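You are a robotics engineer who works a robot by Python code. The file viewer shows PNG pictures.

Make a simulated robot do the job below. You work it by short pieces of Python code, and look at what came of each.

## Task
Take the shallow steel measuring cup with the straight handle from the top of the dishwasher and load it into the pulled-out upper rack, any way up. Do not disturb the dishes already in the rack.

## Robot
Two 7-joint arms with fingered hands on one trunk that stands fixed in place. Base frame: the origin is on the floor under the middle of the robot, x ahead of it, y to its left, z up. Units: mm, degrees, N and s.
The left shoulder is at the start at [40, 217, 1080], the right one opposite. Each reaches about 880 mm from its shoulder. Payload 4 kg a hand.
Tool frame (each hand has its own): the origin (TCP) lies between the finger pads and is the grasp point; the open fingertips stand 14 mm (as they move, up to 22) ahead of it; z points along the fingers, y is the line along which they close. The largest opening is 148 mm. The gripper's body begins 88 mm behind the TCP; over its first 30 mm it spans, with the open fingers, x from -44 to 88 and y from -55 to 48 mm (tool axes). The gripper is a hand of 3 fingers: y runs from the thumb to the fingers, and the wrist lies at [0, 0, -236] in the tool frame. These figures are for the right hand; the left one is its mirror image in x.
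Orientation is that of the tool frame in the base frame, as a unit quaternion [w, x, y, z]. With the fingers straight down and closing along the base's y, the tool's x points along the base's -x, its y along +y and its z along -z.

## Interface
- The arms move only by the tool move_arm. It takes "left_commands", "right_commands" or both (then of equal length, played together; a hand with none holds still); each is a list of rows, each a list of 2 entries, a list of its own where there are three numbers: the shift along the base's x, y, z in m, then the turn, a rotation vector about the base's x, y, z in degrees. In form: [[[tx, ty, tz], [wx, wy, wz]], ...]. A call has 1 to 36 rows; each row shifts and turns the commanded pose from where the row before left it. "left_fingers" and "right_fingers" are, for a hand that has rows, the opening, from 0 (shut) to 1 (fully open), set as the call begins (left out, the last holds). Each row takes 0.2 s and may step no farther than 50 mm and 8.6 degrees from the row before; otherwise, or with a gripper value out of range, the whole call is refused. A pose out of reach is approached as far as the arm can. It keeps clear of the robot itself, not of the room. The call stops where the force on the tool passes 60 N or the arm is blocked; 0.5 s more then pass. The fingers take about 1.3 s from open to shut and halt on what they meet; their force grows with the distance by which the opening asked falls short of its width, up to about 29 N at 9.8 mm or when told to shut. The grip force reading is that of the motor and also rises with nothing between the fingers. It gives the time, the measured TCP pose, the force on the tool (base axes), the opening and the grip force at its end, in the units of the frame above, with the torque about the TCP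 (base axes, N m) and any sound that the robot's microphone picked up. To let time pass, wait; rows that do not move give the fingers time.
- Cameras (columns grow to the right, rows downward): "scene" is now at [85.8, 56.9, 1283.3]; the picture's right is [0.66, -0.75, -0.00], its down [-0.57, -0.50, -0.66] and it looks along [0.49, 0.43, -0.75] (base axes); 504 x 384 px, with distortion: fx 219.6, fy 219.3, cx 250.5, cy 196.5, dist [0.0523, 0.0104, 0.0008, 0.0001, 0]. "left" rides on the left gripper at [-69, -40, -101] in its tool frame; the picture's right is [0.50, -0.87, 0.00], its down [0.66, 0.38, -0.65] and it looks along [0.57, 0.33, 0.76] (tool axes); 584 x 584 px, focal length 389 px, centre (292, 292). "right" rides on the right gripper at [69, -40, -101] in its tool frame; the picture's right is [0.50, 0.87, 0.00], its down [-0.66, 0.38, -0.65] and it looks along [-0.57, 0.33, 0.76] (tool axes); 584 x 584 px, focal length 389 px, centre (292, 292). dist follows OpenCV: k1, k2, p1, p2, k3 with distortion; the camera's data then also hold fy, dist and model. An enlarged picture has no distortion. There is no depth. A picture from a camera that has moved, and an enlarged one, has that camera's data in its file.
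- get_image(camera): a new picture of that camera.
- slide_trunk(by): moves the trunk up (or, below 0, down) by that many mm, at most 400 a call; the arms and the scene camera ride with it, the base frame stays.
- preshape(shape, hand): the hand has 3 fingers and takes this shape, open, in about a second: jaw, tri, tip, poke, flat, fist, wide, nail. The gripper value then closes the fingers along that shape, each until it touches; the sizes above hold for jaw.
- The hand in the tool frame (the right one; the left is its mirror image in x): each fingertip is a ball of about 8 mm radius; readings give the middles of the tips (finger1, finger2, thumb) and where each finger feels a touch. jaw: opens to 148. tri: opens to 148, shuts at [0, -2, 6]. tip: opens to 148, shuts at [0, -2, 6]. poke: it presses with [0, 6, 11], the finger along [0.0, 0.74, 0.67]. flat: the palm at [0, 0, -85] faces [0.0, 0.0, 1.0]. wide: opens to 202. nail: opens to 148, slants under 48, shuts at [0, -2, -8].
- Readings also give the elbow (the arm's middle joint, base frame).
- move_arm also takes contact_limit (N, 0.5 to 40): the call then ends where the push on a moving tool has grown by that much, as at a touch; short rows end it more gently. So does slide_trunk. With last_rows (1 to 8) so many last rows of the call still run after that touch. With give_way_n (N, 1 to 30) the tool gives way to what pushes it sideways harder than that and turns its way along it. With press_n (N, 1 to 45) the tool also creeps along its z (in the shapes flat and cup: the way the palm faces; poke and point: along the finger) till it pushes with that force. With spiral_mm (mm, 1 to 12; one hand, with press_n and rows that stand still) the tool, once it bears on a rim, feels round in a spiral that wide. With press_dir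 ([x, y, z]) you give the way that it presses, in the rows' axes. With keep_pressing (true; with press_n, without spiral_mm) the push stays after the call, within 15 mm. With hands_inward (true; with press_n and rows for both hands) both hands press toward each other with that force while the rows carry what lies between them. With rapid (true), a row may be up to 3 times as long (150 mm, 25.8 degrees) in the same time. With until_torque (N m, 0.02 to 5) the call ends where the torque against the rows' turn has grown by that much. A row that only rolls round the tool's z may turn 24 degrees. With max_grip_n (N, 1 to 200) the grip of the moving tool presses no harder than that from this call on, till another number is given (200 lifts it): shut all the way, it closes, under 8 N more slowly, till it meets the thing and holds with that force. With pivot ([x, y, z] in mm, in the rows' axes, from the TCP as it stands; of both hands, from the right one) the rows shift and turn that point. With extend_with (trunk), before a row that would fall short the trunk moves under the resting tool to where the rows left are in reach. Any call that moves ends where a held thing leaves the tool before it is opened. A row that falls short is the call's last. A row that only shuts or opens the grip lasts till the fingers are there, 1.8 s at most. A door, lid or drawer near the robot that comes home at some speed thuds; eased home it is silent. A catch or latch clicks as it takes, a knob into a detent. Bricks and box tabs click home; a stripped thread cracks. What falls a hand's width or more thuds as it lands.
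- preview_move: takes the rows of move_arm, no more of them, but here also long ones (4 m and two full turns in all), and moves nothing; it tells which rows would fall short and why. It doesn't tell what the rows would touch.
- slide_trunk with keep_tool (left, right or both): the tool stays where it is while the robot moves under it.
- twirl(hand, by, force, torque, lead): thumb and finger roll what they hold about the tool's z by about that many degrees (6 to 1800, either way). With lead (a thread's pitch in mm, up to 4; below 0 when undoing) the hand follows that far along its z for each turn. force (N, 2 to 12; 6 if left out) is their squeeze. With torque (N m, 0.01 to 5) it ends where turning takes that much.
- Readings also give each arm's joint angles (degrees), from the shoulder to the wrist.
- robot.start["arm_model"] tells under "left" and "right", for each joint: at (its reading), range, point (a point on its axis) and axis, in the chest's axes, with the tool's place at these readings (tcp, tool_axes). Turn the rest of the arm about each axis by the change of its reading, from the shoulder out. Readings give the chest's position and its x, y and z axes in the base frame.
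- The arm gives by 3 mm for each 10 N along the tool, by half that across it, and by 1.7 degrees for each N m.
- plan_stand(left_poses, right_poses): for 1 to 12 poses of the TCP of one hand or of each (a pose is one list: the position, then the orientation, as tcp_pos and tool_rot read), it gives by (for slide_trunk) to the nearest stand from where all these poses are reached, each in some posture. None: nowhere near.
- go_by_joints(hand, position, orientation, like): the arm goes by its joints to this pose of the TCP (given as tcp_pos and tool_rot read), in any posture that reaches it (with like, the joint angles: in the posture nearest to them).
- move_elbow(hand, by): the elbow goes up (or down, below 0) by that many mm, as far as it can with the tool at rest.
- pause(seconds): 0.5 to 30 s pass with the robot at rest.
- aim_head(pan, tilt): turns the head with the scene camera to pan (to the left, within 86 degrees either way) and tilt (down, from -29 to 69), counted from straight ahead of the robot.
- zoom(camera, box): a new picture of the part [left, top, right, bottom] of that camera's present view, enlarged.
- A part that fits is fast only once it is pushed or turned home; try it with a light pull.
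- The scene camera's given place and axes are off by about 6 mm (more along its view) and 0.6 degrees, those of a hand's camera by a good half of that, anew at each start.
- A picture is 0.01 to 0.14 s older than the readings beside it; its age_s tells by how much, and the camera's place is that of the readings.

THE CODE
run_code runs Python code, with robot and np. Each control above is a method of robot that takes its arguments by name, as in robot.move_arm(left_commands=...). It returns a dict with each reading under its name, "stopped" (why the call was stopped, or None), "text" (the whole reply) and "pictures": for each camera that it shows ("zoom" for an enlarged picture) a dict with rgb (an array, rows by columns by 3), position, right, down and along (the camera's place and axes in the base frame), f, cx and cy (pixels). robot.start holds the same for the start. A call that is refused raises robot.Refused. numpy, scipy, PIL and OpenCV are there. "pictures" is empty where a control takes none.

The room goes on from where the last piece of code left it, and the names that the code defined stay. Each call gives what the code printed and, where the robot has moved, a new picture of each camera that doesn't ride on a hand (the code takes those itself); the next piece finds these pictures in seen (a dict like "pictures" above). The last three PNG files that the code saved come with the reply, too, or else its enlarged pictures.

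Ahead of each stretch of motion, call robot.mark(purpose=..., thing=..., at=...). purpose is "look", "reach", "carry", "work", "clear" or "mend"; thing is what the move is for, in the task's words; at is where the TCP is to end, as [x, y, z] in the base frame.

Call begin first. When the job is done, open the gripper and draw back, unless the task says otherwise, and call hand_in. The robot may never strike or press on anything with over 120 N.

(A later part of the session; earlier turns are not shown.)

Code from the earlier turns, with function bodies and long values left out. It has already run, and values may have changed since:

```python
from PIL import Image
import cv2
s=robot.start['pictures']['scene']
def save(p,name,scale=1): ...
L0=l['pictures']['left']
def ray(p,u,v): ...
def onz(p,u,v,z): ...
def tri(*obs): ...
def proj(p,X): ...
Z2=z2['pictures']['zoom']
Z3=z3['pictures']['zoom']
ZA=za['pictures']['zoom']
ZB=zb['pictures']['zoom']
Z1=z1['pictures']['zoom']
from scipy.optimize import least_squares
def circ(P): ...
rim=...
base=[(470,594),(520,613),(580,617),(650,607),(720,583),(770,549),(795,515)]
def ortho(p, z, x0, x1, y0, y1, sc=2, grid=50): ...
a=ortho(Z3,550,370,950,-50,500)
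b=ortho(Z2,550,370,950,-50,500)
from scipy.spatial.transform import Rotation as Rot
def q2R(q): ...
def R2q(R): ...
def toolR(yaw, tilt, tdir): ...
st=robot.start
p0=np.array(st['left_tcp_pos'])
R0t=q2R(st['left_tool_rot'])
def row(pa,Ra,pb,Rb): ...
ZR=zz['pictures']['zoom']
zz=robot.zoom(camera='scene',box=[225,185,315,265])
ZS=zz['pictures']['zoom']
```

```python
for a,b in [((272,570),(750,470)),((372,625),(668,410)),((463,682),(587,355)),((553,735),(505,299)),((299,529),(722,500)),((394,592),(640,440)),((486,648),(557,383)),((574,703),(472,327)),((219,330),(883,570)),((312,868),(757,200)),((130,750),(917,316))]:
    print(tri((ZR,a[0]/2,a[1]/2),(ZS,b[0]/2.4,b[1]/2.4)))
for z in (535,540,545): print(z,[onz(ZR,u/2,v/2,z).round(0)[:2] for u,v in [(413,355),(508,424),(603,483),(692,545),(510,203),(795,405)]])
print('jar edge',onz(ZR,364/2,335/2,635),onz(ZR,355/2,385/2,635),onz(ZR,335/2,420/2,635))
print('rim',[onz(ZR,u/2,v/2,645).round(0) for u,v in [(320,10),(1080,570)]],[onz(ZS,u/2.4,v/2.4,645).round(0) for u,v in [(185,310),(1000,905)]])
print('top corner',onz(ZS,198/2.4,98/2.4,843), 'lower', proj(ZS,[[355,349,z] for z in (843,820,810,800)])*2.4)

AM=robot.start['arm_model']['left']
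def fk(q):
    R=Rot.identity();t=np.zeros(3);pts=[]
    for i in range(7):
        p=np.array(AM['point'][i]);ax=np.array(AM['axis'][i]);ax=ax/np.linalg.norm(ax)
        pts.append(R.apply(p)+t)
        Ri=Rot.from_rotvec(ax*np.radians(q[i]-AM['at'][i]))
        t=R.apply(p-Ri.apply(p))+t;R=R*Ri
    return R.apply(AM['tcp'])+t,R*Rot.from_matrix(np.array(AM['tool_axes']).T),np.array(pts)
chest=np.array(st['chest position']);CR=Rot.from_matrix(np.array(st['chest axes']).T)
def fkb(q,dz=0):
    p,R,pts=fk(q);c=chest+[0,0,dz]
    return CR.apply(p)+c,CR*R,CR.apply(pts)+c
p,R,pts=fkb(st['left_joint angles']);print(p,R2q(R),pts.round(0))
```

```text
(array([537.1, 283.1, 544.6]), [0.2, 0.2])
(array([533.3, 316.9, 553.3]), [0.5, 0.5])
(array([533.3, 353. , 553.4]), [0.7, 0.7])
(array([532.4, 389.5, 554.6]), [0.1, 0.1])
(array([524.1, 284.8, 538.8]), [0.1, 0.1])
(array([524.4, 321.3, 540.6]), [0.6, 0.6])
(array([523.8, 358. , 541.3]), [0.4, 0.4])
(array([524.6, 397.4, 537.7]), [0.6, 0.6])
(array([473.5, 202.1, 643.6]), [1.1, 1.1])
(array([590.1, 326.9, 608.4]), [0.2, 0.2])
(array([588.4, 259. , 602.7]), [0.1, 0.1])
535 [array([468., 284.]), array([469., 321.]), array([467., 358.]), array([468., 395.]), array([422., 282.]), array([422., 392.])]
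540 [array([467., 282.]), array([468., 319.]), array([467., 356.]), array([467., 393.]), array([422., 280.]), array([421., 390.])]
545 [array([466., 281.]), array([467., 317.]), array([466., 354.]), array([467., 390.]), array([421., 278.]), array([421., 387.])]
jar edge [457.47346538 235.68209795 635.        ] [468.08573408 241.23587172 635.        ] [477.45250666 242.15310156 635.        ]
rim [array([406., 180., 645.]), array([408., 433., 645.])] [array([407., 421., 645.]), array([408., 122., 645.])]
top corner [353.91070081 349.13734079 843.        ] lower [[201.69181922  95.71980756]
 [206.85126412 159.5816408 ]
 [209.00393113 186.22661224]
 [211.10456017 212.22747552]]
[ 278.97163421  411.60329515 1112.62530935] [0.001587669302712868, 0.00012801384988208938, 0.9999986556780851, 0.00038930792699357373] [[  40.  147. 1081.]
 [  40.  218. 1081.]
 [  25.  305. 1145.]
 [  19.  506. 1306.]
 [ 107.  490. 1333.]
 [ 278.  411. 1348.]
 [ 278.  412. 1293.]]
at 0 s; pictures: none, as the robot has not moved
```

```python
from scipy.interpolate import CubicSpline
from scipy.spatial.transform import Slerp
def prof(n,a=0.2):
    t=(np.arange(n)+.5)/n
    v=np.minimum(1,np.minimum(t,1-t)/a);v=np.sin(v*np.pi/2)
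    return np.concatenate([[0],np.cumsum(v)/v.sum()])
def bez(P,s):
    P=[np.array(p,float) for p in P]
    while len(P)>1: P=[(1-s)*a+s*b for a,b in zip(P[:-1],P[1:])]
    return P[0]
def path(P,Rf,n,a=0.2):
    ss=np.linspace(0,1,400);pts=np.array([bez(P,s) for s in ss]);L=np.concatenate([[0],np.cumsum(np.linalg.norm(np.diff(pts,axis=0),axis=1))]);L/=L[-1]
    u=prof(n,a);poses=[(bez(P,np.interp(k,L,ss)),Rf(k)) for k in u]
    rows=[row(*a_,*b_) for a_,b_ in zip(poses[:-1],poses[1:])]
    print('max step',max(np.linalg.norm(r[0]) for r in rows)*1000,max(np.linalg.norm(r[1]) for r in rows))
    return rows,poses
def slerp(Ra,Rb):
    v=(Rb*Ra.inv()).as_rotvec();return lambda k:Rot.from_rotvec(v*k)*Ra
C=np.array([411,817.]);dang=78
d=np.array([np.cos(np.radians(dang)),np.sin(np.radians(dang))])
Rg=toolR(dang+180,11,66)
G=np.array([*(C-d*35.5),858])-Rg.apply([0,-2.7,6]);PRE=G-Rg.apply([0,0,70])
print(G,PRE)
Rf=lambda k: toolR(90+(dang+90)*k,11*k,66)*(toolR(90,0,0).inv()*R0t if k==0 else Rot.identity())
rows1,poses1=path([p0,[330,600,1110],PRE+[-10,-25,90],PRE],Rf,24,0.16)
print(robot.preview_move(left_commands=rows1+[row(PRE,Rg,G,Rg)])['text'])
Rp=toolR(dang+180,12,55)
PL=np.array([471,300,572.])
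print(robot.preview_move(left_commands=rows1+[row(PRE,Rg,G,Rg),row(G,Rg,G+[0,-20,60],Rg),row(G+[0,-20,60],Rg,[470,220,920],Rp),row(np.array([470,220,920]),Rp,[470,260,700],Rp),row(np.array([470,260,700]),Rp,PL,Rp)])['text'])
print('wrist dist',np.linalg.norm(G-Rg.apply([0,0,236])-[40,217,1080]),np.linalg.norm(PRE-Rg.apply([0,0,236])-[40,217,1080]))
```

```text
[402.61185526 778.63321309 863.38583683] [397.17922454 766.43132472 932.09973967]
max step 20.466769749930204 7.924459507887209
every row is in reach
left fingertips at the last pose, as now bent (base frame): [[324.0, 754.0, 849.0], [463.0, 724.0, 854.0], [418.0, 857.0, 874.0]]
left hand would fall short: row 28, 29 (row 28: joint 1, 2 at its end (1 is at the shoulder); short by 80.0 mm and 0.0 degrees; another posture of the arm reaches the last pose; with extend_with the robot looks for a place from which the rows are in reach)
left fingertips at the last pose, as now bent (base frame): [[393.0, 276.0, 554.0], [531.0, 245.0, 566.0], [486.0, 379.0, 583.0]]
wrist dist 624.2449860088732 616.6093976606057
at 0 s; pictures: scene
```

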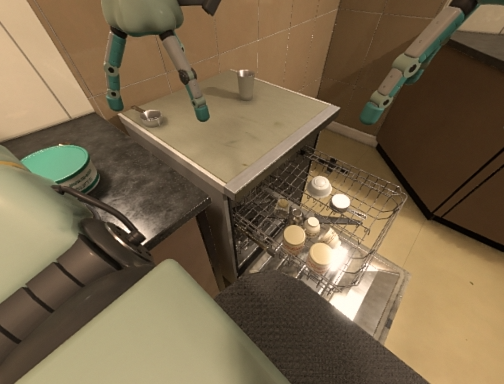

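```python
rng=np.array(AM['range'])
def ik(P,R,q0,dz=0,elb=None,w=0.0):
    def f(q):
        p,Rr,pts=fkb(q,dz)
        e=[p-P,(Rr*R.inv()).as_rotvec()*300,(q-q0)*0.003]
        if elb is not None: e.append((pts[3]-elb)*w)
        return np.concatenate(e)
    r=least_squares(f,np.clip(q0,rng[:,0]+.01,rng[:,1]-.01),bounds=(rng[:,0],rng[:,1]),max_nfev=60)
    p,Rr,pts=fkb(r.x,dz)
    return r.x,np.linalg.norm(p-P),pts
q=np.array(st['left_joint angles'])
seq=poses1[::3]+[(G,Rg)]+[(bez([G+[0,0,60],[470,220,920]],k),Rp) for k in np.linspace(0,1,7)]+[(bez([[470,220,920],[470,260,700]],k),Rp) for k in np.linspace(0.25,1,4)]+[(PL,Rp)]
for P,R in seq:
    q,e,pts=ik(P,R,q);print(np.round(P),q.round(0),round(e,1),pts[3].round(0))
rs=np.random.default_rng(0)
sol=[]
for i in range(40):
    q,e,pts=ik(PL,Rp,rs.uniform(rng[:,0],rng[:,1]))
    if e<1: sol.append((q.round(0),pts[3].round(0)))
for q,e in sorted(sol,key=lambda a:a[1][1]): print(q,e)
```

```text
[ 283.  413. 1109.] [  12.  127.   10.  114.  -86.  115. -104.] 0.0 [  23.  507. 1305.]
[ 291.  445. 1108.] [ 13. 127.   5. 109. -89. 116. -97.] 0.0 [  21.  508. 1303.]
[ 307.  504. 1102.] [ 11. 126.  -0. 101. -94. 115. -83.] 0.0 [  28.  513. 1297.]
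[ 325.  562. 1090.] [  8. 124.  -2.  92. -97. 114. -68.] 0.0 [  43.  522. 1285.]
[ 343.  617. 1071.] [   2.  121.   -2.   82. -100.  111.  -51.] 0.0 [  64.  531. 1269.]
[ 361.  669. 1044.] [  -7.  118.    1.   71. -101.  108.  -33.] 0.0 [  91.  540. 1248.]
[ 378.  716. 1008.] [ -19.  116.    7.   59. -100.  102.  -14.] 0.0 [ 122.  545. 1223.]
[392. 754. 962.] [-34. 114.  14.  49. -94.  94.   6.] 0.0 [ 152.  548. 1194.]
[397. 766. 932.] [-41. 113.  17.  46. -91.  89.  19.] 0.0 [ 162.  549. 1177.]
[403. 779. 863.] [-57. 112.  24.  41. -83.  80.  19.] 0.0 [ 182.  550. 1139.]
[403. 779. 923.] [-46. 113.  20.  41. -87.  87.  16.] 0.0 [ 169.  550. 1166.]
[414. 686. 923.] [ -26.  109.   13.   73. -103.   87.   42.] 0.0 [ 121.  560. 1182.]
[425. 592. 922.] [ -23.  111.   14.   92. -108.   88.   62.] 0.0 [ 121.  556. 1194.]
[436. 499. 922.] [ -29.  116.   21.  105. -107.   86.   80.] 0.0 [ 149.  540. 1217.]
[448. 406. 921.] [ -37.  125.   30.  113. -105.   83.   97.] 0.0 [ 196.  508. 1242.]
[459. 313. 921.] [ -45.  136.   39.  116. -102.   81.  112.] 0.0 [ 251.  457. 1261.]
[470. 220. 920.] [ -55.  146.   53.  113. -104.   87.  121.] 0.0 [ 307.  404. 1249.]
[470. 230. 865.] [ -61.  145.   51.  115. -110.   82.  127.] 0.0 [ 320.  410. 1217.]
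[470. 240. 810.] [ -66.  145.   47.  115. -114.   76.  132.] 0.0 [ 333.  410. 1189.]
[470. 250. 755.] [ -66.  147.   36.  115. -114.   61.  140.] 12.7 [ 338.  402. 1187.]
[470. 260. 700.] [ -66.  147.   27.  115. -117.   48.  146.] 40.4 [ 337.  405. 1184.]
[471. 300. 572.] [ -66.  147.   10.  113. -124.   27.  160.] 128.3 [ 335.  412. 1180.]
[ 83. -23. 138.  93. 104.  35. -17.] [ 379.   94. 1018.]
[ 28. -23.  42.  93. 109. 105.   5.] [219.  94. 786.]
[ 86. -20. 144.  93. 105.  29. -20.] [ 387.  110. 1032.]
[ 87. -18. 146.  93. -61. -27. 172.] [ 390.  118. 1037.]
[ 87. -18. 147.  93. 106.  26. -22.] [ 391.  121. 1039.]
[ 87. -18. 147.  93. -61. -26. 171.] [ 391.  121. 1039.]
[ 87. -18. 147.  93. -61. -26. 171.] [ 391.  121. 1039.]
[ 87. -18. 147.  93. 106.  26. -22.] [ 391.  121. 1039.]
[ 19.  -9.  19.  93. 117. 120.  15.] [184. 171. 747.]
[ 17.  15. -11.  93. 142. 127.  43.] [172. 309. 752.]
[  18.   19.  -16.   93.   55. -126.  -44.] [175. 326. 758.]
[  20.   23.  -22.   93.   60. -123.  -39.] [181. 351. 770.]
[  22.   27.  -29.   93.   63. -120.  -35.] [188. 373. 784.]
[ 23.  29. -32.  93. 164. 119.  66.] [191. 380. 790.]
[  86.   31. -144.   93. -128.   49.  145.] [ 358.  392. 1034.]
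[  29.   35.  -45.   93.   69. -111.  -29.] [209. 412. 820.]
[ 43.  42. -70.  93.  73. -97. -22.] [244. 442. 876.]
[  45.   43.  -73.   93. -164.   96.  100.] [249. 444. 883.]
[  45.   43.  -73.   93. -164.   96.  100.] [249. 444. 883.]
[  45.   43.  -73.   93. -164.   96.  100.] [249. 444. 883.]
[  45.   43.  -73.   93. -164.   96.  100.] [249. 444. 883.]
[  45.   43.  -73.   93. -164.   96.  100.] [249. 444. 883.]
[  64.   43. -104.   93.   77.  -78.  -16.] [295. 446. 949.]
at 0 s; pictures: none, as the robot has not moved
```

```python
print('counter corner',tri((L0,316,39),(s,523/2.5,490/2.5)))
print('tub lid',tri((L0,180,372),(s,140/2.5,410/2.5)))
q0=np.array(st['left_joint angles'])
PRE0=G-Rg.apply([0,0,130])
sol=[]
for i in range(50):
    g=rs.uniform(rng[:,0],rng[:,1]);g[1]=rs.uniform(30,80);g[0]=rs.uniform(50,130)
    q,e,pts=ik(PRE0,Rg,g)
    if e<1 and q[1]<90: sol.append((q.round(0),pts[3].round(0)))
for q,e in sorted(sol,key=lambda a:(a[0][5]>0,a[0][2])):
    T=np.array([fkb(q0+(q-q0)*k)[0] for k in np.linspace(0,1,11)])
    u=(PRE0-p0)/np.linalg.norm(PRE0-p0);dev=np.linalg.norm((T-p0)-np.outer((T-p0)@u,u),axis=1).max()
    print(q,e,'dev',round(dev),'minz',round(T[:,2].min()))
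```

```text
counter corner (array([298.2, 383.1, 855.1]), [1.7, 1.7])
tub lid (array([ 94.3, 675.4, 924.8]), [1.0, 1.0])
[ 123.   73. -107.   46.  121. -121.  -91.] [ 155.  559. 1145.] dev 300 minz 979
[  94.   72.  -56.   46.  109. -138.  -84.] [ 174.  557. 1108.] dev 386 minz 990
[  87.   70.  -42.   46.  105. -144.  -82.] [ 183.  554. 1097.] dev 408 minz 987
[  82.   67.  -27.   46.  100. -151.  -80.] [ 195.  549. 1086.] dev 433 minz 990
[  82.   67.  -27.   46.  100. -151.  -80.] [ 195.  549. 1086.] dev 433 minz 990
[  94.   39.   55.   46.  -17. -132. -134.] [ 307.  466. 1115.] dev 587 minz 993
[  96.   38.   59.   46.  -25. -128. -138.] [ 310.  462. 1123.] dev 593 minz 993
[ 118.   34.   99.   46.  -94.  -93. -153.] [ 293.  448. 1212.] dev 663 minz 945
[ 124.   35.  109.   46. -109.  -87. -151.] [ 280.  452. 1228.] dev 685 minz 926
[ 142.   69. -147.   46. -113.  106.   14.] [ 151.  552. 1182.] dev 144 minz 883
[ 139.   70. -140.   46. -119.  109.   13.] [ 151.  554. 1174.] dev 131 minz 892
[ 125.   73. -111.   46. -139.  119.    7.] [ 155.  559. 1148.] dev 81 minz 931
[ 80.  52.  19.  46.  91. 164. -59.] [ 259.  511. 1070.] dev 450 minz 991
[ 80.  52.  19.  46.  91. 164. -59.] [ 259.  511. 1070.] dev 450 minz 991
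[ 83.  47.  30.  46.  83. 155. -58.] [ 278.  496. 1078.] dev 448 minz 990
[ 84.  46.  34.  46.  80. 152. -57.] [ 283.  492. 1081.] dev 449 minz 988
[ 85.  46.  35.  46.  80. 151. -57.] [ 284.  490. 1082.] dev 452 minz 993
[ 89.  42.  45.  46.  74. 142. -54.] [ 297.  478. 1096.] dev 454 minz 991
[ 96.  38.  60.  46.  63. 127. -48.] [ 310.  461. 1125.] dev 464 minz 989
[110.  34.  86.  46.  43. 104. -36.] [ 307.  447. 1183.] dev 494 minz 960
[114.  34.  92.  46.  38.  99. -33.] [ 302.  446. 1197.] dev 504 minz 951
[117.  34.  97.  46.  32.  95. -30.] [ 296.  447. 1208.] dev 511 minz 946
[121.  35. 104.  46.  25.  90. -25.] [ 286.  450. 1221.] dev 525 minz 934
[132.  39. 124.  46.   1.  80. -11.] [ 252.  465. 1248.] dev 562 minz 900
[142.  46. 147.  46. -33.  79.   4.] [ 208.  493. 1255.] dev 599 minz 868
at 0 s; pictures: none, as the robot has not moved
```

```python
tips=np.array([[71,41,14],[-71,41,14],[0,-82,14],[-90,-50,-90]])
def ik3(P,R,g,j3,dz=0):
    def f(x):
        q=np.insert(x,2,j3);p,Rr,_=fkb(q,dz);return np.concatenate([p-P,(Rr*R.inv()).as_rotvec()*300])
    lo=np.delete(rng[:,0],2);hi=np.delete(rng[:,1],2)
    r=least_squares(f,np.clip(np.delete(g,2),lo+.1,hi-.1),bounds=(lo,hi),max_nfev=60)
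    return np.insert(r.x,2,j3),np.linalg.norm(r.fun)
g=np.array([125,73,-111,46,-139,119,7.])
for name,P in (('pre130',PRE0),('pre160',G-Rg.apply([0,0,160])),('mid',np.array([380,700,1030.]))):
  for j3 in (-125,-110,-95,-80,-65):
    q,e=ik3(P,Rg,g,j3)
    if e>1: continue
    F_=[fkb(q0+(q-q0)*k) for k in np.linspace(0,1,21)]
    T=np.array([f[0] for f in F_]);low=min((f[0]+f[1].apply(tips))[:,2].min() for f in F_)
    u=(P-p0)/np.linalg.norm(P-p0);dev=np.linalg.norm((T-p0)-np.outer((T-p0)@u,u),axis=1).max()
    print(name,P.round(),q.round(0),F_[-1][2][3].round(),'dev',round(dev),'minz',round(T[:,2].min()),'tips',round(low))
def lipclear(pts):
    a,b=pts[5],pts[5]+(pts[4]-pts[5])/np.linalg.norm(pts[4]-pts[5])*270
    S=a+np.linspace(0,1,40)[:,None]*(b-a)
    Q=np.clip(S,[355,349,805],[965,965,843]);return np.linalg.norm(S-Q,axis=1).min()
for dz in (0,120,160,200):
  for j3 in (-145,-125,-105,-85,-65):
    q,e=ik3(PL,Rp,np.array([80,35,-130,80,-135,60,140.]),j3,dz)
    if e<1: pts=fkb(q,dz)[2];print(dz,q.round(),pts[3].round(),round(lipclear(pts)))
```

```text
pre130 [393. 756. 991.] [ 132.   72. -125.   46. -130.  115.   10.] [ 152.  557. 1160.] dev 103 minz 912 tips 877
pre130 [393. 756. 991.] [ 124.   73. -110.   46. -140.  120.    7.] [ 155.  559. 1147.] dev 80 minz 930 tips 897
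pre130 [393. 756. 991.] [ 116.   74.  -95.   46. -149.  125.    3.] [ 159.  560. 1135.] dev 61 minz 946 tips 915
pre130 [393. 756. 991.] [ 107.   74.  -80.   46. -159.  130.   -1.] [ 163.  560. 1125.] dev 52 minz 961 tips 931
pre160 [ 390.  751. 1020.] [ 136.   70. -125.   45. -134.  120.    7.] [ 154.  553. 1173.] dev 115 minz 926 tips 890
pre160 [ 390.  751. 1020.] [ 128.   72. -110.   45. -145.  126.    3.] [ 158.  555. 1160.] dev 92 minz 944 tips 910
pre160 [ 390.  751. 1020.] [ 120.   72.  -95.   45. -155.  131.   -1.] [ 163.  556. 1149.] dev 72 minz 961 tips 929
mid [ 380.  700. 1030.] [ 144.   76. -125.   66. -144.  131.   13.] [ 118.  567. 1160.] dev 96 minz 952 tips 919
mid [ 380.  700. 1030.] [ 134.   78. -110.   66. -153.  137.    9.] [ 124.  568. 1147.] dev 82 minz 967 tips 935
mid [ 380.  700. 1030.] [ 123.   78.  -95.   66. -161.  143.    4.] [ 129.  569. 1136.] dev 74 minz 981 tips 952
0 [  86.   31. -145.   93. -127.   48.  146.] [ 361.  389. 1036.] 54
0 [  77.   39. -125.   93. -137.   64.  132.] [328. 427. 994.] 35
0 [  65.   43. -105.   93. -147.   77.  120.] [296. 445. 952.] 17
0 [  52.   44.  -85.   93. -157.   89.  108.] [266. 448. 909.] 1
120 [  69.   22. -145.   68. -121.   36.  144.] [ 352.  341. 1054.] 69
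120 [  62.   29. -125.   68. -132.   49.  132.] [ 323.  373. 1028.] 55
120 [  53.   33. -105.   68. -144.   60.  120.] [292. 390. 998.] 43
120 [  43.   33.  -85.   68. -155.   70.  109.] [261. 393. 967.] 32
160 [  62.   19. -145.   56. -112.   32.  138.] [ 339.  318. 1055.] 74
160 [  56.   24. -125.   56. -126.   43.  128.] [ 315.  346. 1036.] 64
160 [  49.   27. -105.   56. -139.   53.  118.] [ 288.  360. 1012.] 54
160 [  41.   28.  -85.   56. -152.   62.  107.] [260. 363. 987.] 47
160 [  33.   26.  -65.   56. -164.   69.   96.] [234. 354. 962.] 43
200 [  54.   14. -145.   39.  -95.   29.  121.] [ 315.  288. 1049.] 81
200 [  50.   18. -125.   39. -114.   37.  117.] [ 299.  306. 1038.] 74
200 [  44.   20. -105.   39. -130.   45.  111.] [ 281.  316. 1023.] 69
200 [  39.   21.  -85.   39. -145.   52.  103.] [ 262.  318. 1007.] 65
200 [  33.   19.  -65.   39. -159.   58.   94.] [244. 312. 991.] 65
at 0 s; pictures: none, as the robot has not moved
```

```python
robot.mark(purpose='reach',thing='shallow steel measuring cup',at=G.round().tolist())
r=robot.go_by_joints(hand='left',position=PRE0.tolist(),orientation=R2q(Rg),like=[116,74,-95,46,-149,125,3])
print(r['text'])
L1=robot.get_image(camera='left')['pictures']['left'];save(L1,'l1.png',2)
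```

```text
clock: 5.1
left_tcp_pos: [391.4, 754.5, 990.5]
left_tool_rot: [-0.092, 0.99, -0.102, 0.029]
left_ft_force: [0.5, -0.4, 0.0]
left_wrist_torque: [0.0, 0.0, -0.02]
left_finger_gap: 147.7
left_gripper_force: 0.1
left_shape: jaw
left_fingertips: [[-71.6, 40.1, 6.1], [70.4, 40.3, 6.7], [0.5, -81.3, 5.4]]
left_joint angles: [114.8, 75.0, -91.9, 48.9, -152.3, 127.1, 3.0]
left_elbow: [154.3, 560.2, 1132.4]
right_tcp_pos: [446.5, 75.8, 1144.9]
right_tool_rot: [-0.002, -0.001, 1.0, 0.0]
right_ft_force: [0.1, -0.2, -0.6]
right_wrist_torque: [-0.04, -0.03, 0.02]
right_finger_gap: 148.0
right_gripper_force: 0.1
right_shape: jaw
right_fingertips: [[70.8, 41.2, 5.9], [-70.0, 41.3, 6.6], [0.0, -81.4, 6.6]]
right_joint angles: [127.0, -2.5, -90.1, 63.9, -102.8, 130.6, 113.3]
right_elbow: [329.9, -170.4, 1298.1]
trunk travel left (down, up): [-250.0, 256.0]
chest position: [4.1, 2.8, 1080.7]
chest axes: [[1.0, 0.0, -0.0038], [0.0, 1.0, -0.003], [0.0038, 0.003, 1.0]]
head pan, tilt: [41.2, 48.7]
at 5 s; pictures: scene, l1.png
```

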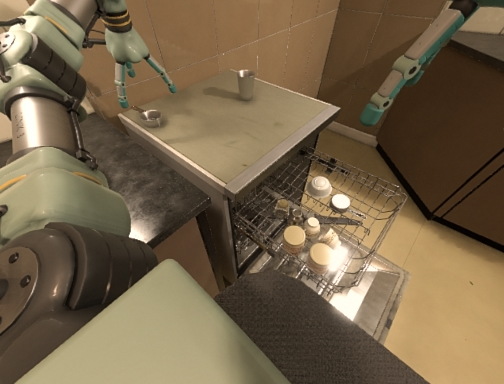

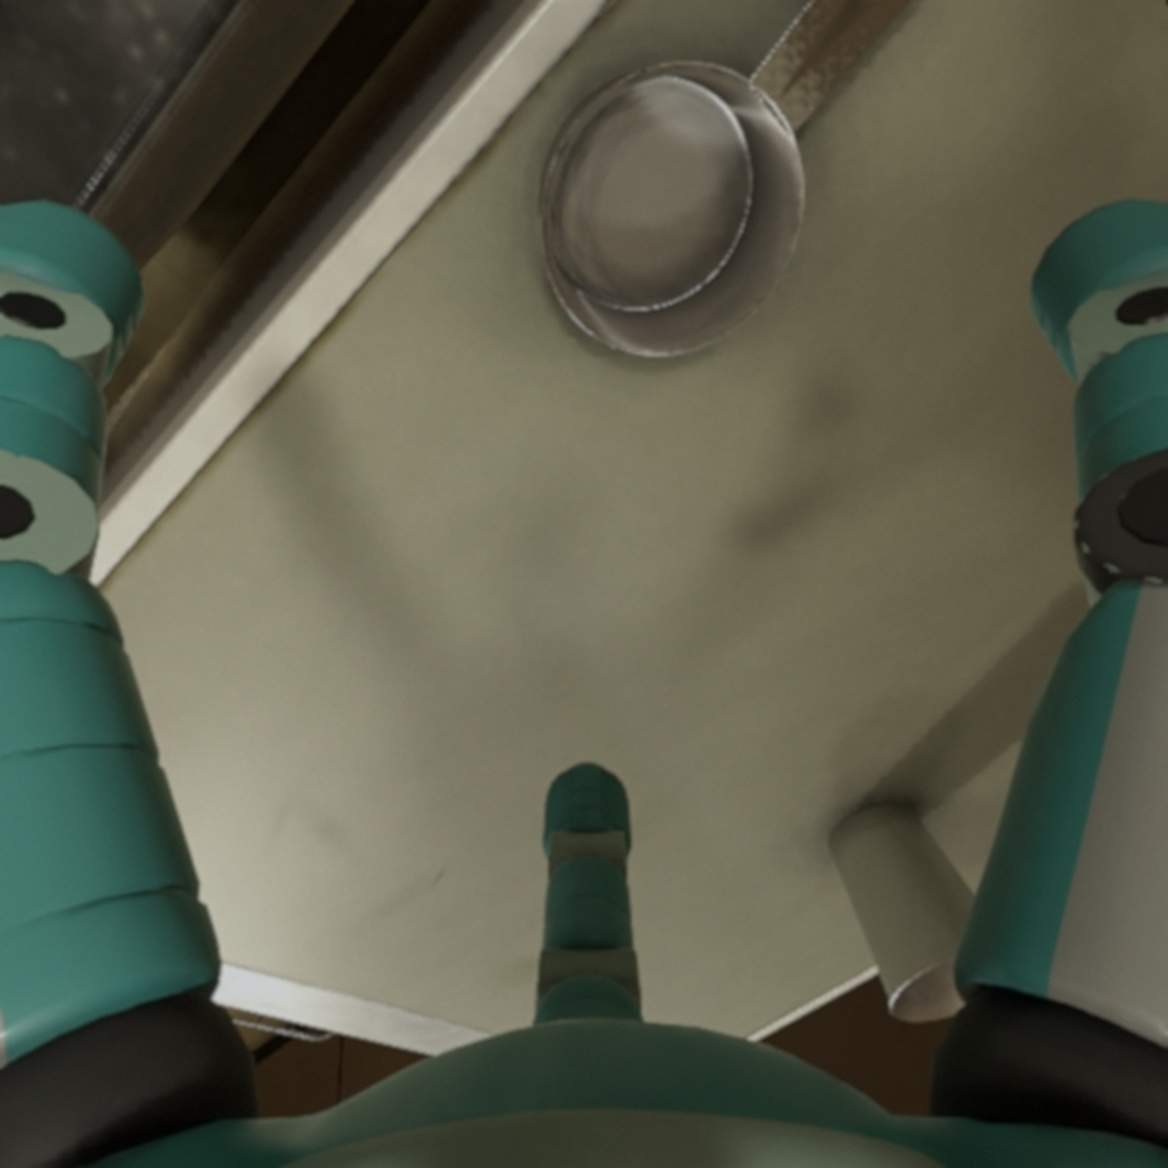

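```python
rimL=[(541,215),(552,160),(585,105),(630,72),(680,61),(730,70),(775,105),(800,155),(803,205),(785,268),(745,322),(700,348),(655,356),(610,345),(570,313),(548,265)]
for z in (866,870,874,878): print(z,circ([onz(L1,u/2,v/2,z) for u,v in rimL]),circ([onz(Z1,u/2,v/2,z) for u,v in rim]))
inn=[(751,180),(738,125),(700,88),(740,232),(700,285),(645,309),(590,300)]
print('inner base',circ([onz(L1,u/2,v/2,843) for u,v in inn]))
print('scratch',tri((L1,440/2,877/2),(ZA,359/2,416/2)),tri((L1,440/2,877/2),(ZB,862/2,569/2)))
print('handle',[onz(L1,u/2,v/2,873).round(0) for u,v in [(752,78),(812,0),(797,130),(912,0)]])
zz=robot.zoom(camera='scene',box=[60,0,200,135]);ZH=zz['pictures']['zoom'];save(ZH,'zh.png',2.4)
pl=np.array(r['left_tcp_pos']);Rl=q2R(r['left_tool_rot'])
print(proj(ZH,pl+Rl.apply(r['left_fingertips']))*2.4, proj(ZH,pl+Rl.apply([[0,0,-88],[0,0,-181],[0,0,-236],[-69,-40,-101]]))*2.4,ZH['f']*2.4,(pl+Rl.apply([0,0,-181])-ZH['position'])@ZH['along'])
```

```text
866 (array([410.4, 806.2,  38.1]), np.float64(0.69)) (array([416.1, 829.7,  37.6]), np.float64(0.64))
870 (array([408.9, 806. ,  37.5]), np.float64(0.68)) (array([412.9, 822.3,  37.2]), np.float64(0.63))
874 (array([407.4, 805.7,  36.8]), np.float64(0.66)) (array([409.8, 814.9,  36.9]), np.float64(0.62))
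878 (array([406. , 805.4,  36.1]), np.float64(0.65)) (array([406.6, 807.5,  36.5]), np.float64(0.62))
inner base (array([407.7, 805.2,  32.8]), np.float64(0.58))
scratch (array([584.8, 512.8, 847.1]), [0.5, 0.5]) (array([588.7, 510.2, 845.3]), [2.0, 2.0])
handle [array([395., 841., 873.]), array([392., 861., 873.]), array([413., 844., 873.]), array([410., 881., 873.])]
[[551.7058951  700.49314941]
 [874.7878932  596.2822066 ]
 [607.12570695 496.59803405]] [[ 601.62003883  368.73021679]
 [ 498.64603713   76.86040696]
 [ 421.4361964  -141.98339011]
 [ 360.49424698  326.72227563]] 1561.68 519.1648749617676
at 5 s; pictures: zh.png
```

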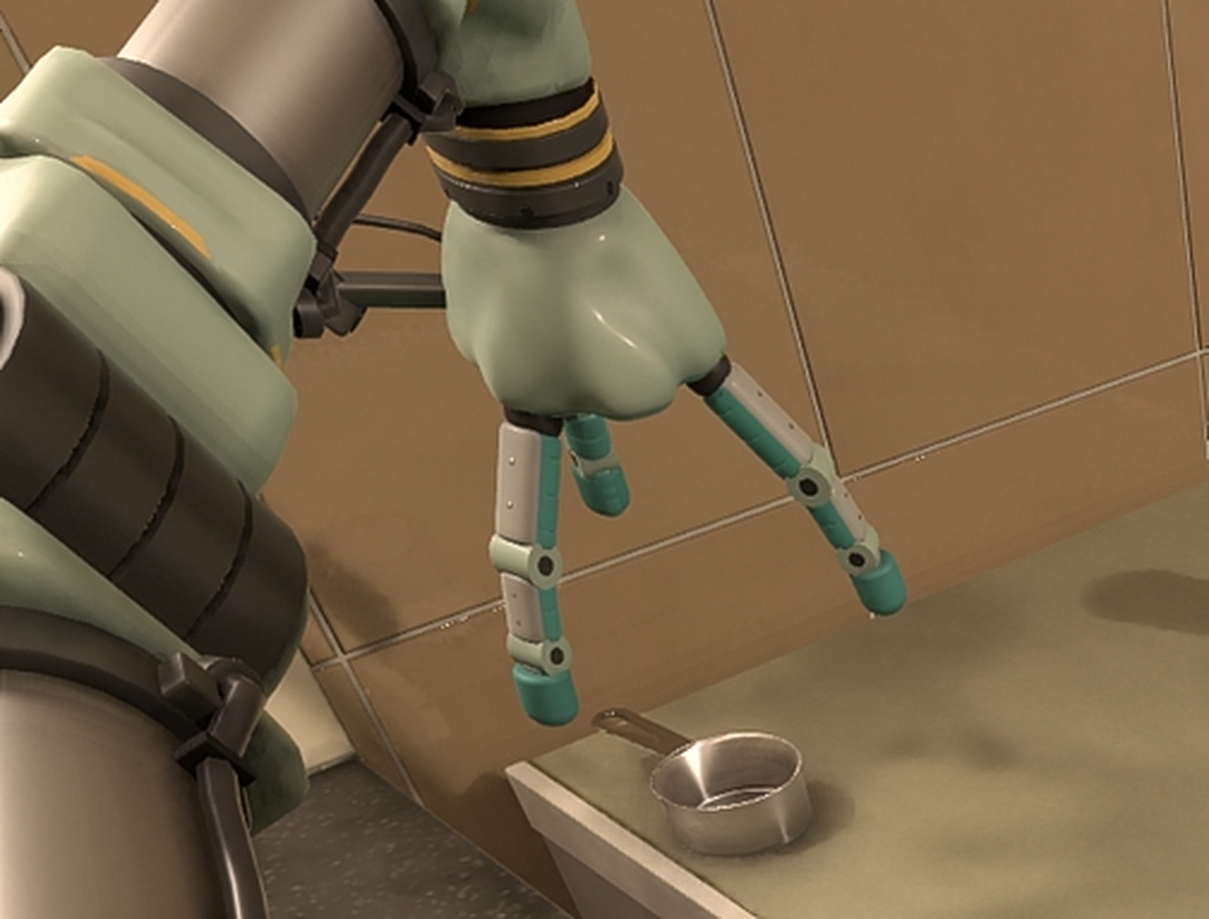

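```python
C=np.array([405.8,805.5])
G=np.array([*(C-d*34.8),865])-Rg.apply([0,-2.7,6]);print(G)
def cur(r): return np.array(r['left_tcp_pos']),q2R(r['left_tool_rot'])
pl,Rl=cur(r)
rows,_=path([pl,G-Rg.apply([0,0,60]),G],slerp(Rl,Rg),10,0.4)
print(robot.preview_move(left_commands=rows)['text'])
robot.mark(purpose='reach',thing='shallow steel measuring cup',at=G.round().tolist())
r=robot.move_arm(left_commands=rows,left_fingers=0.26)
def show(r):
    print('stopped',r['stopped'])
    print('\n'.join(l for l in r['text'].split('\n') if not l.startswith('right_')))
show(r)
L2=robot.get_image(camera='left')['pictures']['left'];save(L2,'l2.png',1.5)
zz=robot.zoom(camera='scene',box=[110,70,190,135]);ZH=zz['pictures']['zoom'];save(ZH,'zh.png',2)
```

```text
[397.55739344 767.81791641 870.38583683]
max step 16.994976471709624 0.036959151155082616
every row is in reach
left fingertips at the last pose, as now bent (base frame): [[322.0, 746.0, 854.0], [460.0, 716.0, 860.0], [416.0, 849.0, 880.0]]
stopped None
clock: 7.5
left_tcp_pos: [398.3, 768.6, 870.2]
left_tool_rot: [-0.089, 0.99, -0.106, 0.028]
left_ft_force: [0.3, 0.0, 0.3]
left_wrist_torque: [0.02, -0.03, 0.02]
left_finger_gap: 37.4
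left_gripper_force: 0.0
left_shape: jaw
left_fingertips: [[-21.5, 13.7, 6.1], [22.1, 13.2, 6.2], [0.7, -27.1, 6.3]]
left_joint angles: [91.4, 77.7, -85.7, 49.4, -132.5, 103.5, 16.9]
left_elbow: [146.2, 567.3, 1087.2]
left joints allow a turn about the tool's z of: [190.0, -160.0]
trunk travel left (down, up): [-250.0, 256.0]
chest position: [4.1, 2.9, 1080.7]
chest axes: [[1.0, 0.0, -0.0038], [0.0, 1.0, -0.0031], [0.0038, 0.0031, 1.0]]
head pan, tilt: [41.2, 48.7]
at 8 s; pictures: scene, l2.png, zh.png
```

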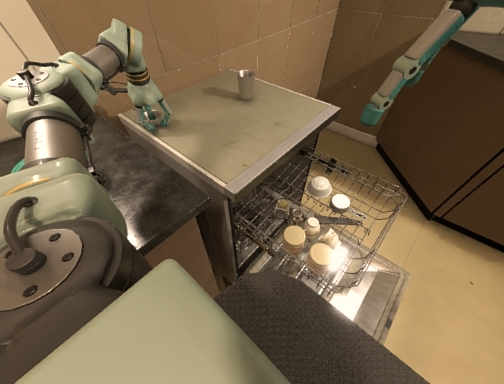

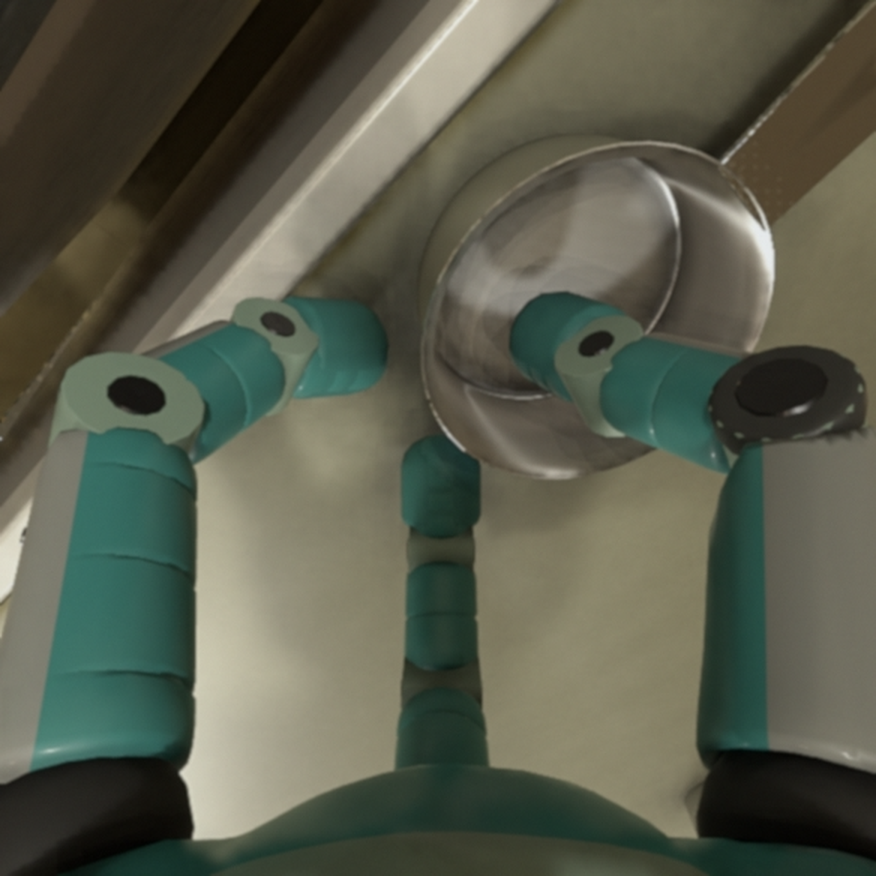

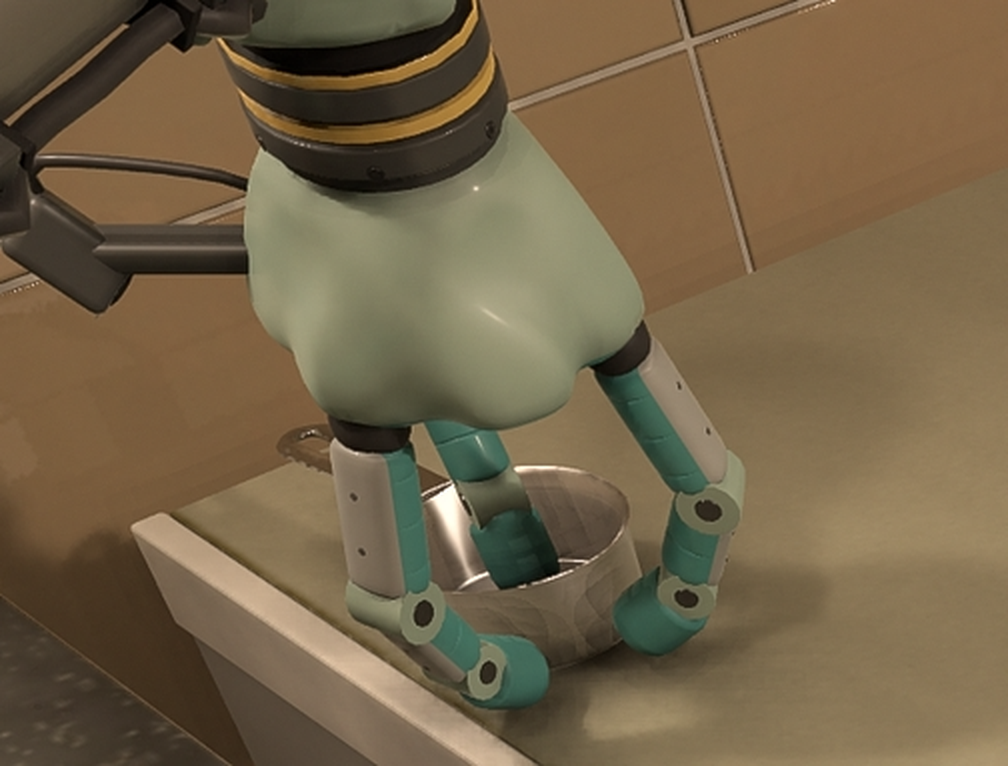

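```python
Z0=[[0,0,0],[0,0,0]]
r=robot.move_arm(left_commands=[Z0],left_fingers=0.0,max_grip_n=20)
show(r)
L3=robot.get_image(camera='left')['pictures']['left'];save(L3,'l3.png',1.5)
zz=robot.zoom(camera='scene',box=[110,70,190,135]);ZH=zz['pictures']['zoom'];save(ZH,'zh.png',2)
```

```text
stopped None
clock: 9.3
left_tcp_pos: [398.5, 768.7, 870.1]
left_tool_rot: [-0.089, 0.99, -0.106, 0.028]
left_ft_force: [0.1, 0.7, -0.4]
left_mean force: [-0.05, 0.02, 0.18]
left_wrist_torque: [-0.04, 0.02, 0.02]
left_finger_gap: 4.2
left_gripper_force: 13.9
left_shape: jaw
left_fingertips: [[-6.4, 5.8, 3.5], [5.4, 5.9, 3.4], [-0.4, -6.5, 6.1]]
left_touch: [[-3.8, 1.1, 4.8], [4.8, 1.8, 5.3], [1.7, -2.2, 4.9]]
left_joint angles: [91.4, 77.7, -85.7, 49.4, -132.5, 103.5, 16.9]
left_elbow: [146.2, 567.3, 1087.2]
left joints allow a turn about the tool's z of: [190.0, -160.0]
trunk travel left (down, up): [-250.0, 256.0]
chest position: [4.2, 3.0, 1080.7]
chest axes: [[1.0, 0.0, -0.0039], [0.0, 1.0, -0.0032], [0.0039, 0.0032, 1.0]]
head pan, tilt: [41.2, 48.7]
at 9 s; pictures: scene, l3.png, zh.png
```

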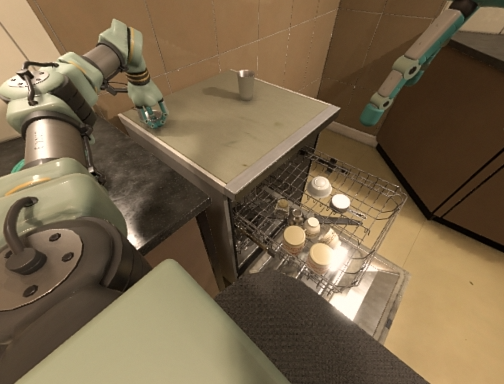

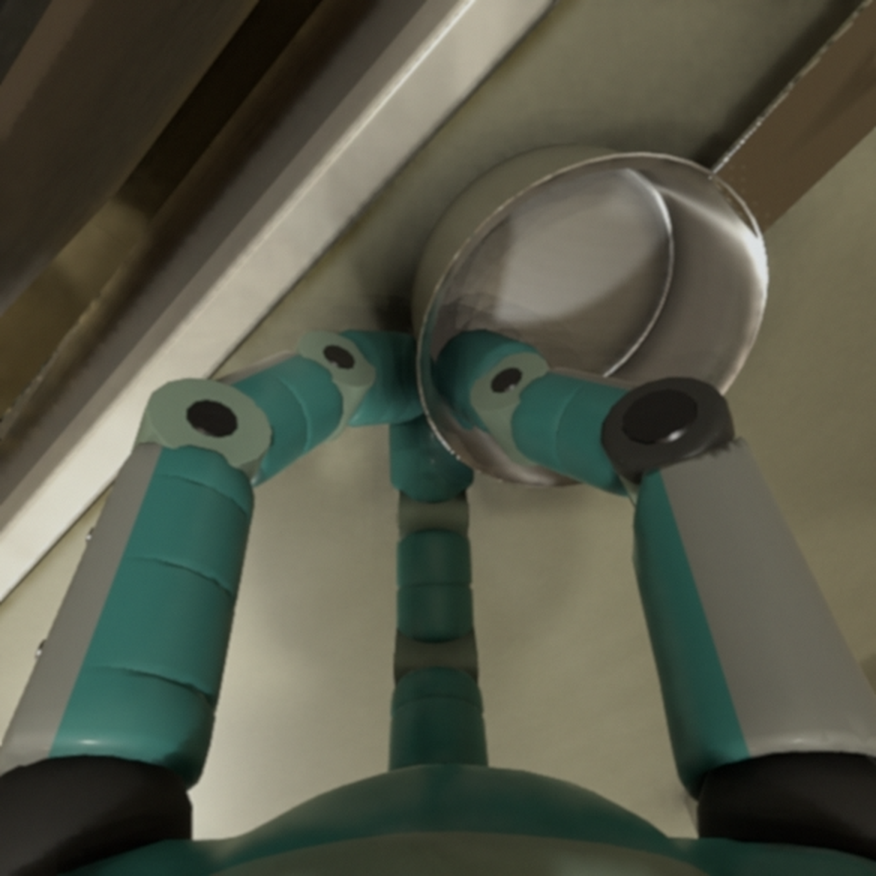

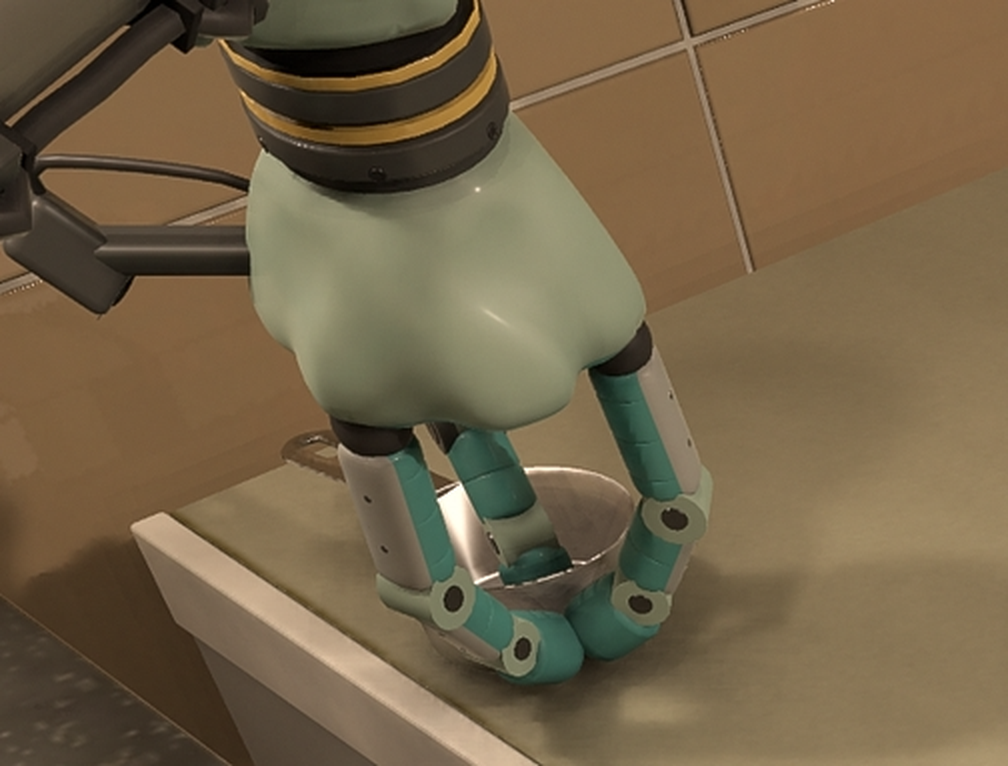

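```python
pl,Rl=cur(r);Gc=pl.copy()
robot.mark(purpose='carry',thing='shallow steel measuring cup',at=[471,300,574])
UP=pl+[3,-25,55]
rows,_=path([pl,pl+[0,0,40],UP],slerp(Rl,Rl),5,0.45)
r=robot.move_arm(left_commands=rows)
show(r)
L4=robot.get_image(camera='left')['pictures']['left'];save(L4,'l4.png',1.5)
zz=robot.zoom(camera='scene',box=[110,60,200,135]);ZH=zz['pictures']['zoom'];save(ZH,'zh.png',2)
```

```text
max step 18.5031741731435 0.0
stopped None
clock: 10.9
left_tcp_pos: [401.7, 746.0, 926.3]
left_tool_rot: [-0.089, 0.99, -0.106, 0.028]
left_ft_force: [-0.6, 0.8, -0.5]
left_wrist_torque: [-0.02, -0.05, 0.01]
left_finger_gap: 4.2
left_gripper_force: 14.7
left_shape: jaw
left_fingertips: [[-7.2, 6.2, 5.1], [6.5, 4.2, 4.4], [-0.4, -6.5, 6.1]]
left_touch: [[-5.5, 0.8, 4.8], [4.6, 0.8, 7.0], [0.9, -2.9, 6.1]]
left_joint angles: [101.1, 78.4, -87.0, 56.4, -142.3, 116.2, 15.2]
left_elbow: [139.2, 567.7, 1103.2]
left joints allow a turn about the tool's z of: [190.0, -160.0]
trunk travel left (down, up): [-250.0, 256.0]
chest position: [4.1, 2.9, 1080.7]
chest axes: [[1.0, 0.0, -0.0038], [0.0, 1.0, -0.0031], [0.0038, 0.0031, 1.0]]
head pan, tilt: [41.2, 48.7]
at 11 s; pictures: scene, l4.png, zh.png
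```

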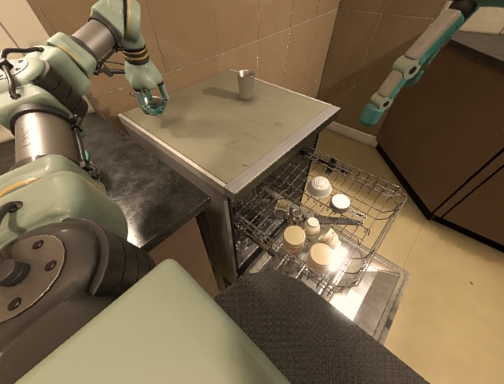

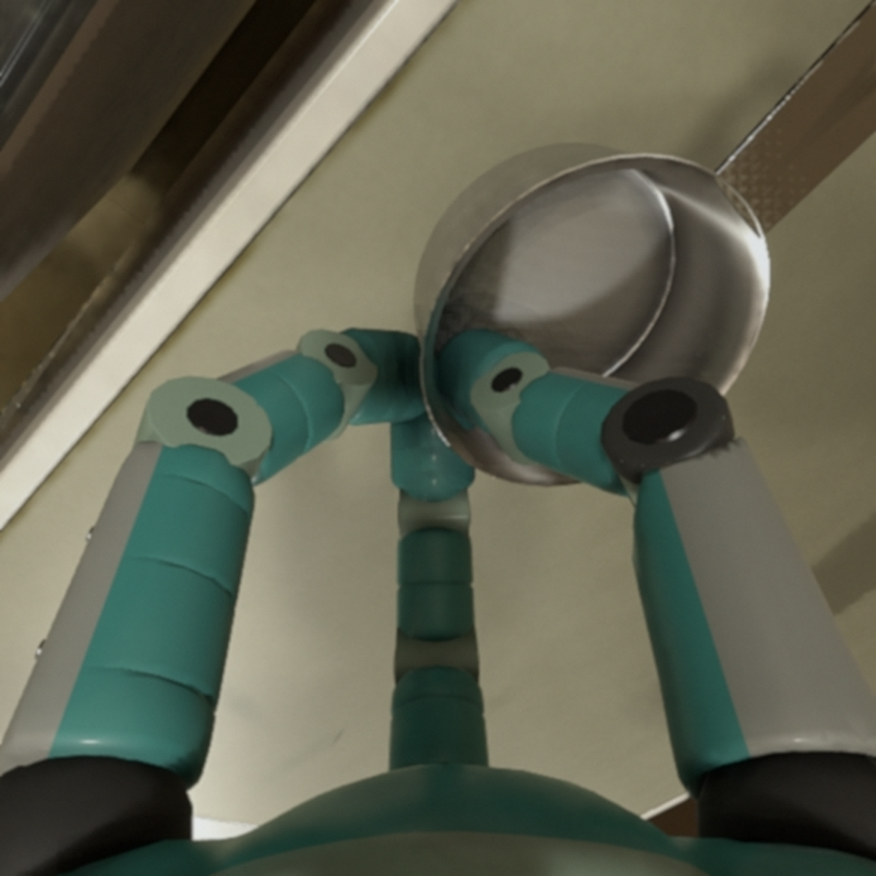

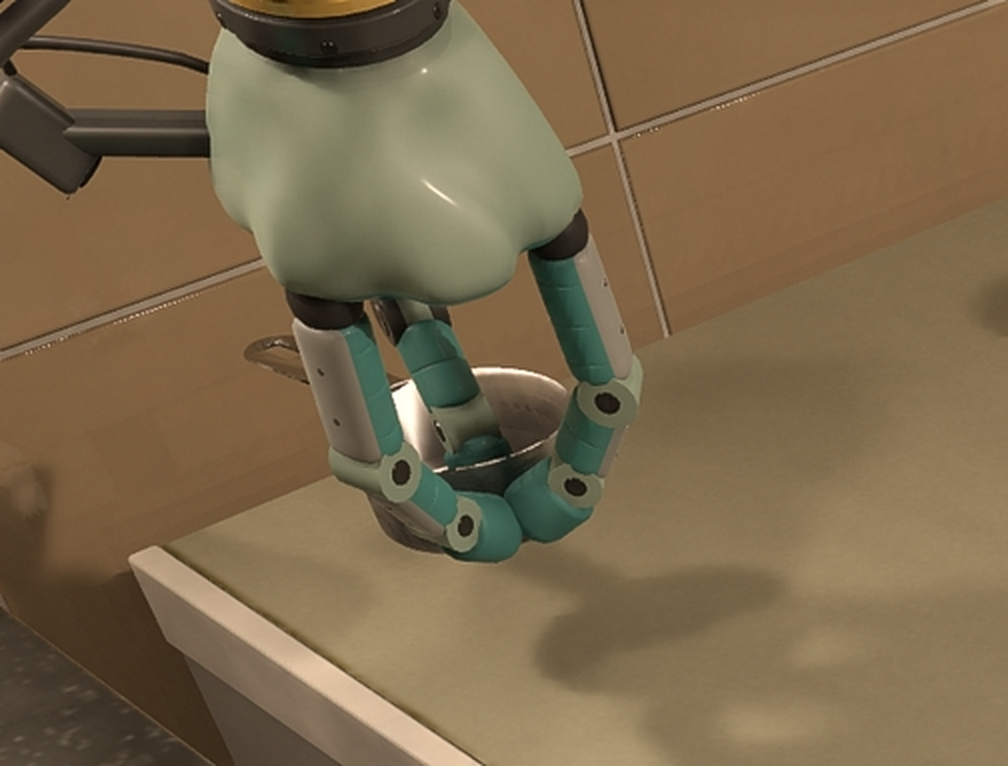

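```python
pl,Rl=cur(r)
rim4=[(421,360),(430,305),(462,250),(510,202),(570,168),(630,155),(690,160),(740,194),(768,250),(765,310),(745,365),(430,415),(470,470),(540,486)]
rim2=[(422,350),(435,290),(470,232),(520,185),(580,153),(640,141),(700,149),(750,187),(774,250),(765,310),(432,410),(480,460),(540,478),(600,471)]
for z in (875,879,883): print(z,circ([onz(L2,u/1.5,v/1.5,z) for u,v in rim2]),circ([onz(L4,u/1.5,v/1.5,z+56) for u,v in rim4]))
cc=circ([onz(L4,u/1.5,v/1.5,935) for u,v in rim4])[0]
cupT=Rl.inv().apply(np.array([cc[0],cc[1],935-32])-pl);nT=Rl.inv().apply([0,0,1]);print('base centre in tool',cupT,nT)
hT=Rl.inv().apply(np.array([cc[0]-14,cc[1]+95,935])-pl)
Rp=Rot.from_rotvec([0,-np.radians(5),0])*Rl
print('cup normal',Rp.apply(nT),'tool z',Rp.apply([0,0,1]))
PL=np.array([480,336,549.])-Rp.apply(cupT);print('PL',PL,'handle tip',PL+Rp.apply(hT),'camera',PL+Rp.apply([-69,-40,-101]),'wrist',PL+Rp.apply([0,0,-236]))
print('knuckles',PL+Rp.apply([[48,28,-38],[-48,28,-38],[0,-55,-38]]))
AB=np.array([478,200,915.])
rows2,poses2=path([pl,[410,600,935],[478,300,930],AB],slerp(Rl,Rp),18,0.3)
print(robot.preview_move(left_commands=rows2)['text'])
print(robot.preview_move(left_commands=rows2+[row(AB,Rp,[478,205,780],Rp),row(np.array([478,205,780]),Rp,[475,280,690],Rp),row(np.array([475,280,690]),Rp,PL,Rp)])['text'])
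q=np.array(r['left_joint angles'])
for P,R in poses2[::2]:
    q,e,pts=ik(P,R,q);print(np.round(P),q.round(0),round(e,1),pts[3].round(0))
```

```text
875 (array([408.3, 805.3,  36.7]), np.float64(0.64)) (array([413.4, 777.4,  37.1]), np.float64(1.1))
879 (array([405.3, 805.3,  35.2]), np.float64(0.61)) (array([410.3, 777.4,  35.6]), np.float64(1.06))
883 (array([402.2, 805.3,  33.7]), np.float64(0.59)) (array([407.1, 777.5,  34.1]), np.float64(1.01))
base centre in tool [  0.79471882 -27.71496229  28.88008462] [ 0.0365705  -0.18214853 -0.98259071]
cup normal [-8.71557427e-02 -3.47572160e-17  9.96194698e-01] tool z [ 0.15966062  0.17027702 -0.97237556]
PL [469.40199679 304.6        571.46179708] handle tip [463.26429046 431.         579.65804994] camera [393.94045145 340.69453212 669.26128545] wrist [431.72208948 264.4146236  800.94242831]
knuckles [[504.57925073 260.88917214 608.66293058]
 [411.54950702 281.51527047 596.99970401]
 [473.68768881 351.02228969 619.37425751]]
max step 39.17013940585893 0.35464069049138647
every row is in reach
left fingertips at the last pose, as now bent (base frame): [[471.0, 196.0, 909.0], [484.0, 193.0, 910.0], [480.0, 206.0, 910.0]]
every row is in reach
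left fingertips at the last pose, as now bent (base frame): [[462.0, 300.0, 565.0], [475.0, 298.0, 567.0], [472.0, 311.0, 567.0]]
[402. 746. 926.] [ 101.   77.  -87.   54. -142.  115.   14.] 0.0 [ 148.  567. 1103.]
[403. 724. 927.] [ 100.   79.  -87.   61. -142.  117.   19.] 0.0 [ 136.  570. 1100.]
[410. 665. 929.] [ 100.   82.  -86.   77. -142.  121.   31.] 0.0 [ 122.  574. 1097.]
[421. 589. 931.] [  99.   81.  -85.   92. -142.  124.   44.] 0.0 [ 127.  573. 1097.]
[434. 511. 930.] [  97.   77.  -84.  103. -142.  126.   58.] 0.0 [ 152.  566. 1098.]
[447. 434. 929.] [  95.   70.  -82.  110. -142.  129.   70.] 0.0 [ 193.  550. 1100.]
[460. 357. 927.] [  94.   60.  -80.  114. -143.  131.   82.] 0.0 [ 245.  520. 1100.]
[471. 281. 923.] [  93.   50.  -79.  115. -145.  134.   91.] 0.0 [ 298.  477. 1098.]
[477. 222. 918.] [  92.   41.  -79.  114. -147.  136.   98.] 0.0 [ 334.  435. 1095.]
[478. 200. 915.] [  91.   38.  -79.  114. -148.  137.  100.] 0.0 [ 346.  418. 1093.]
at 11 s; pictures: scene
```

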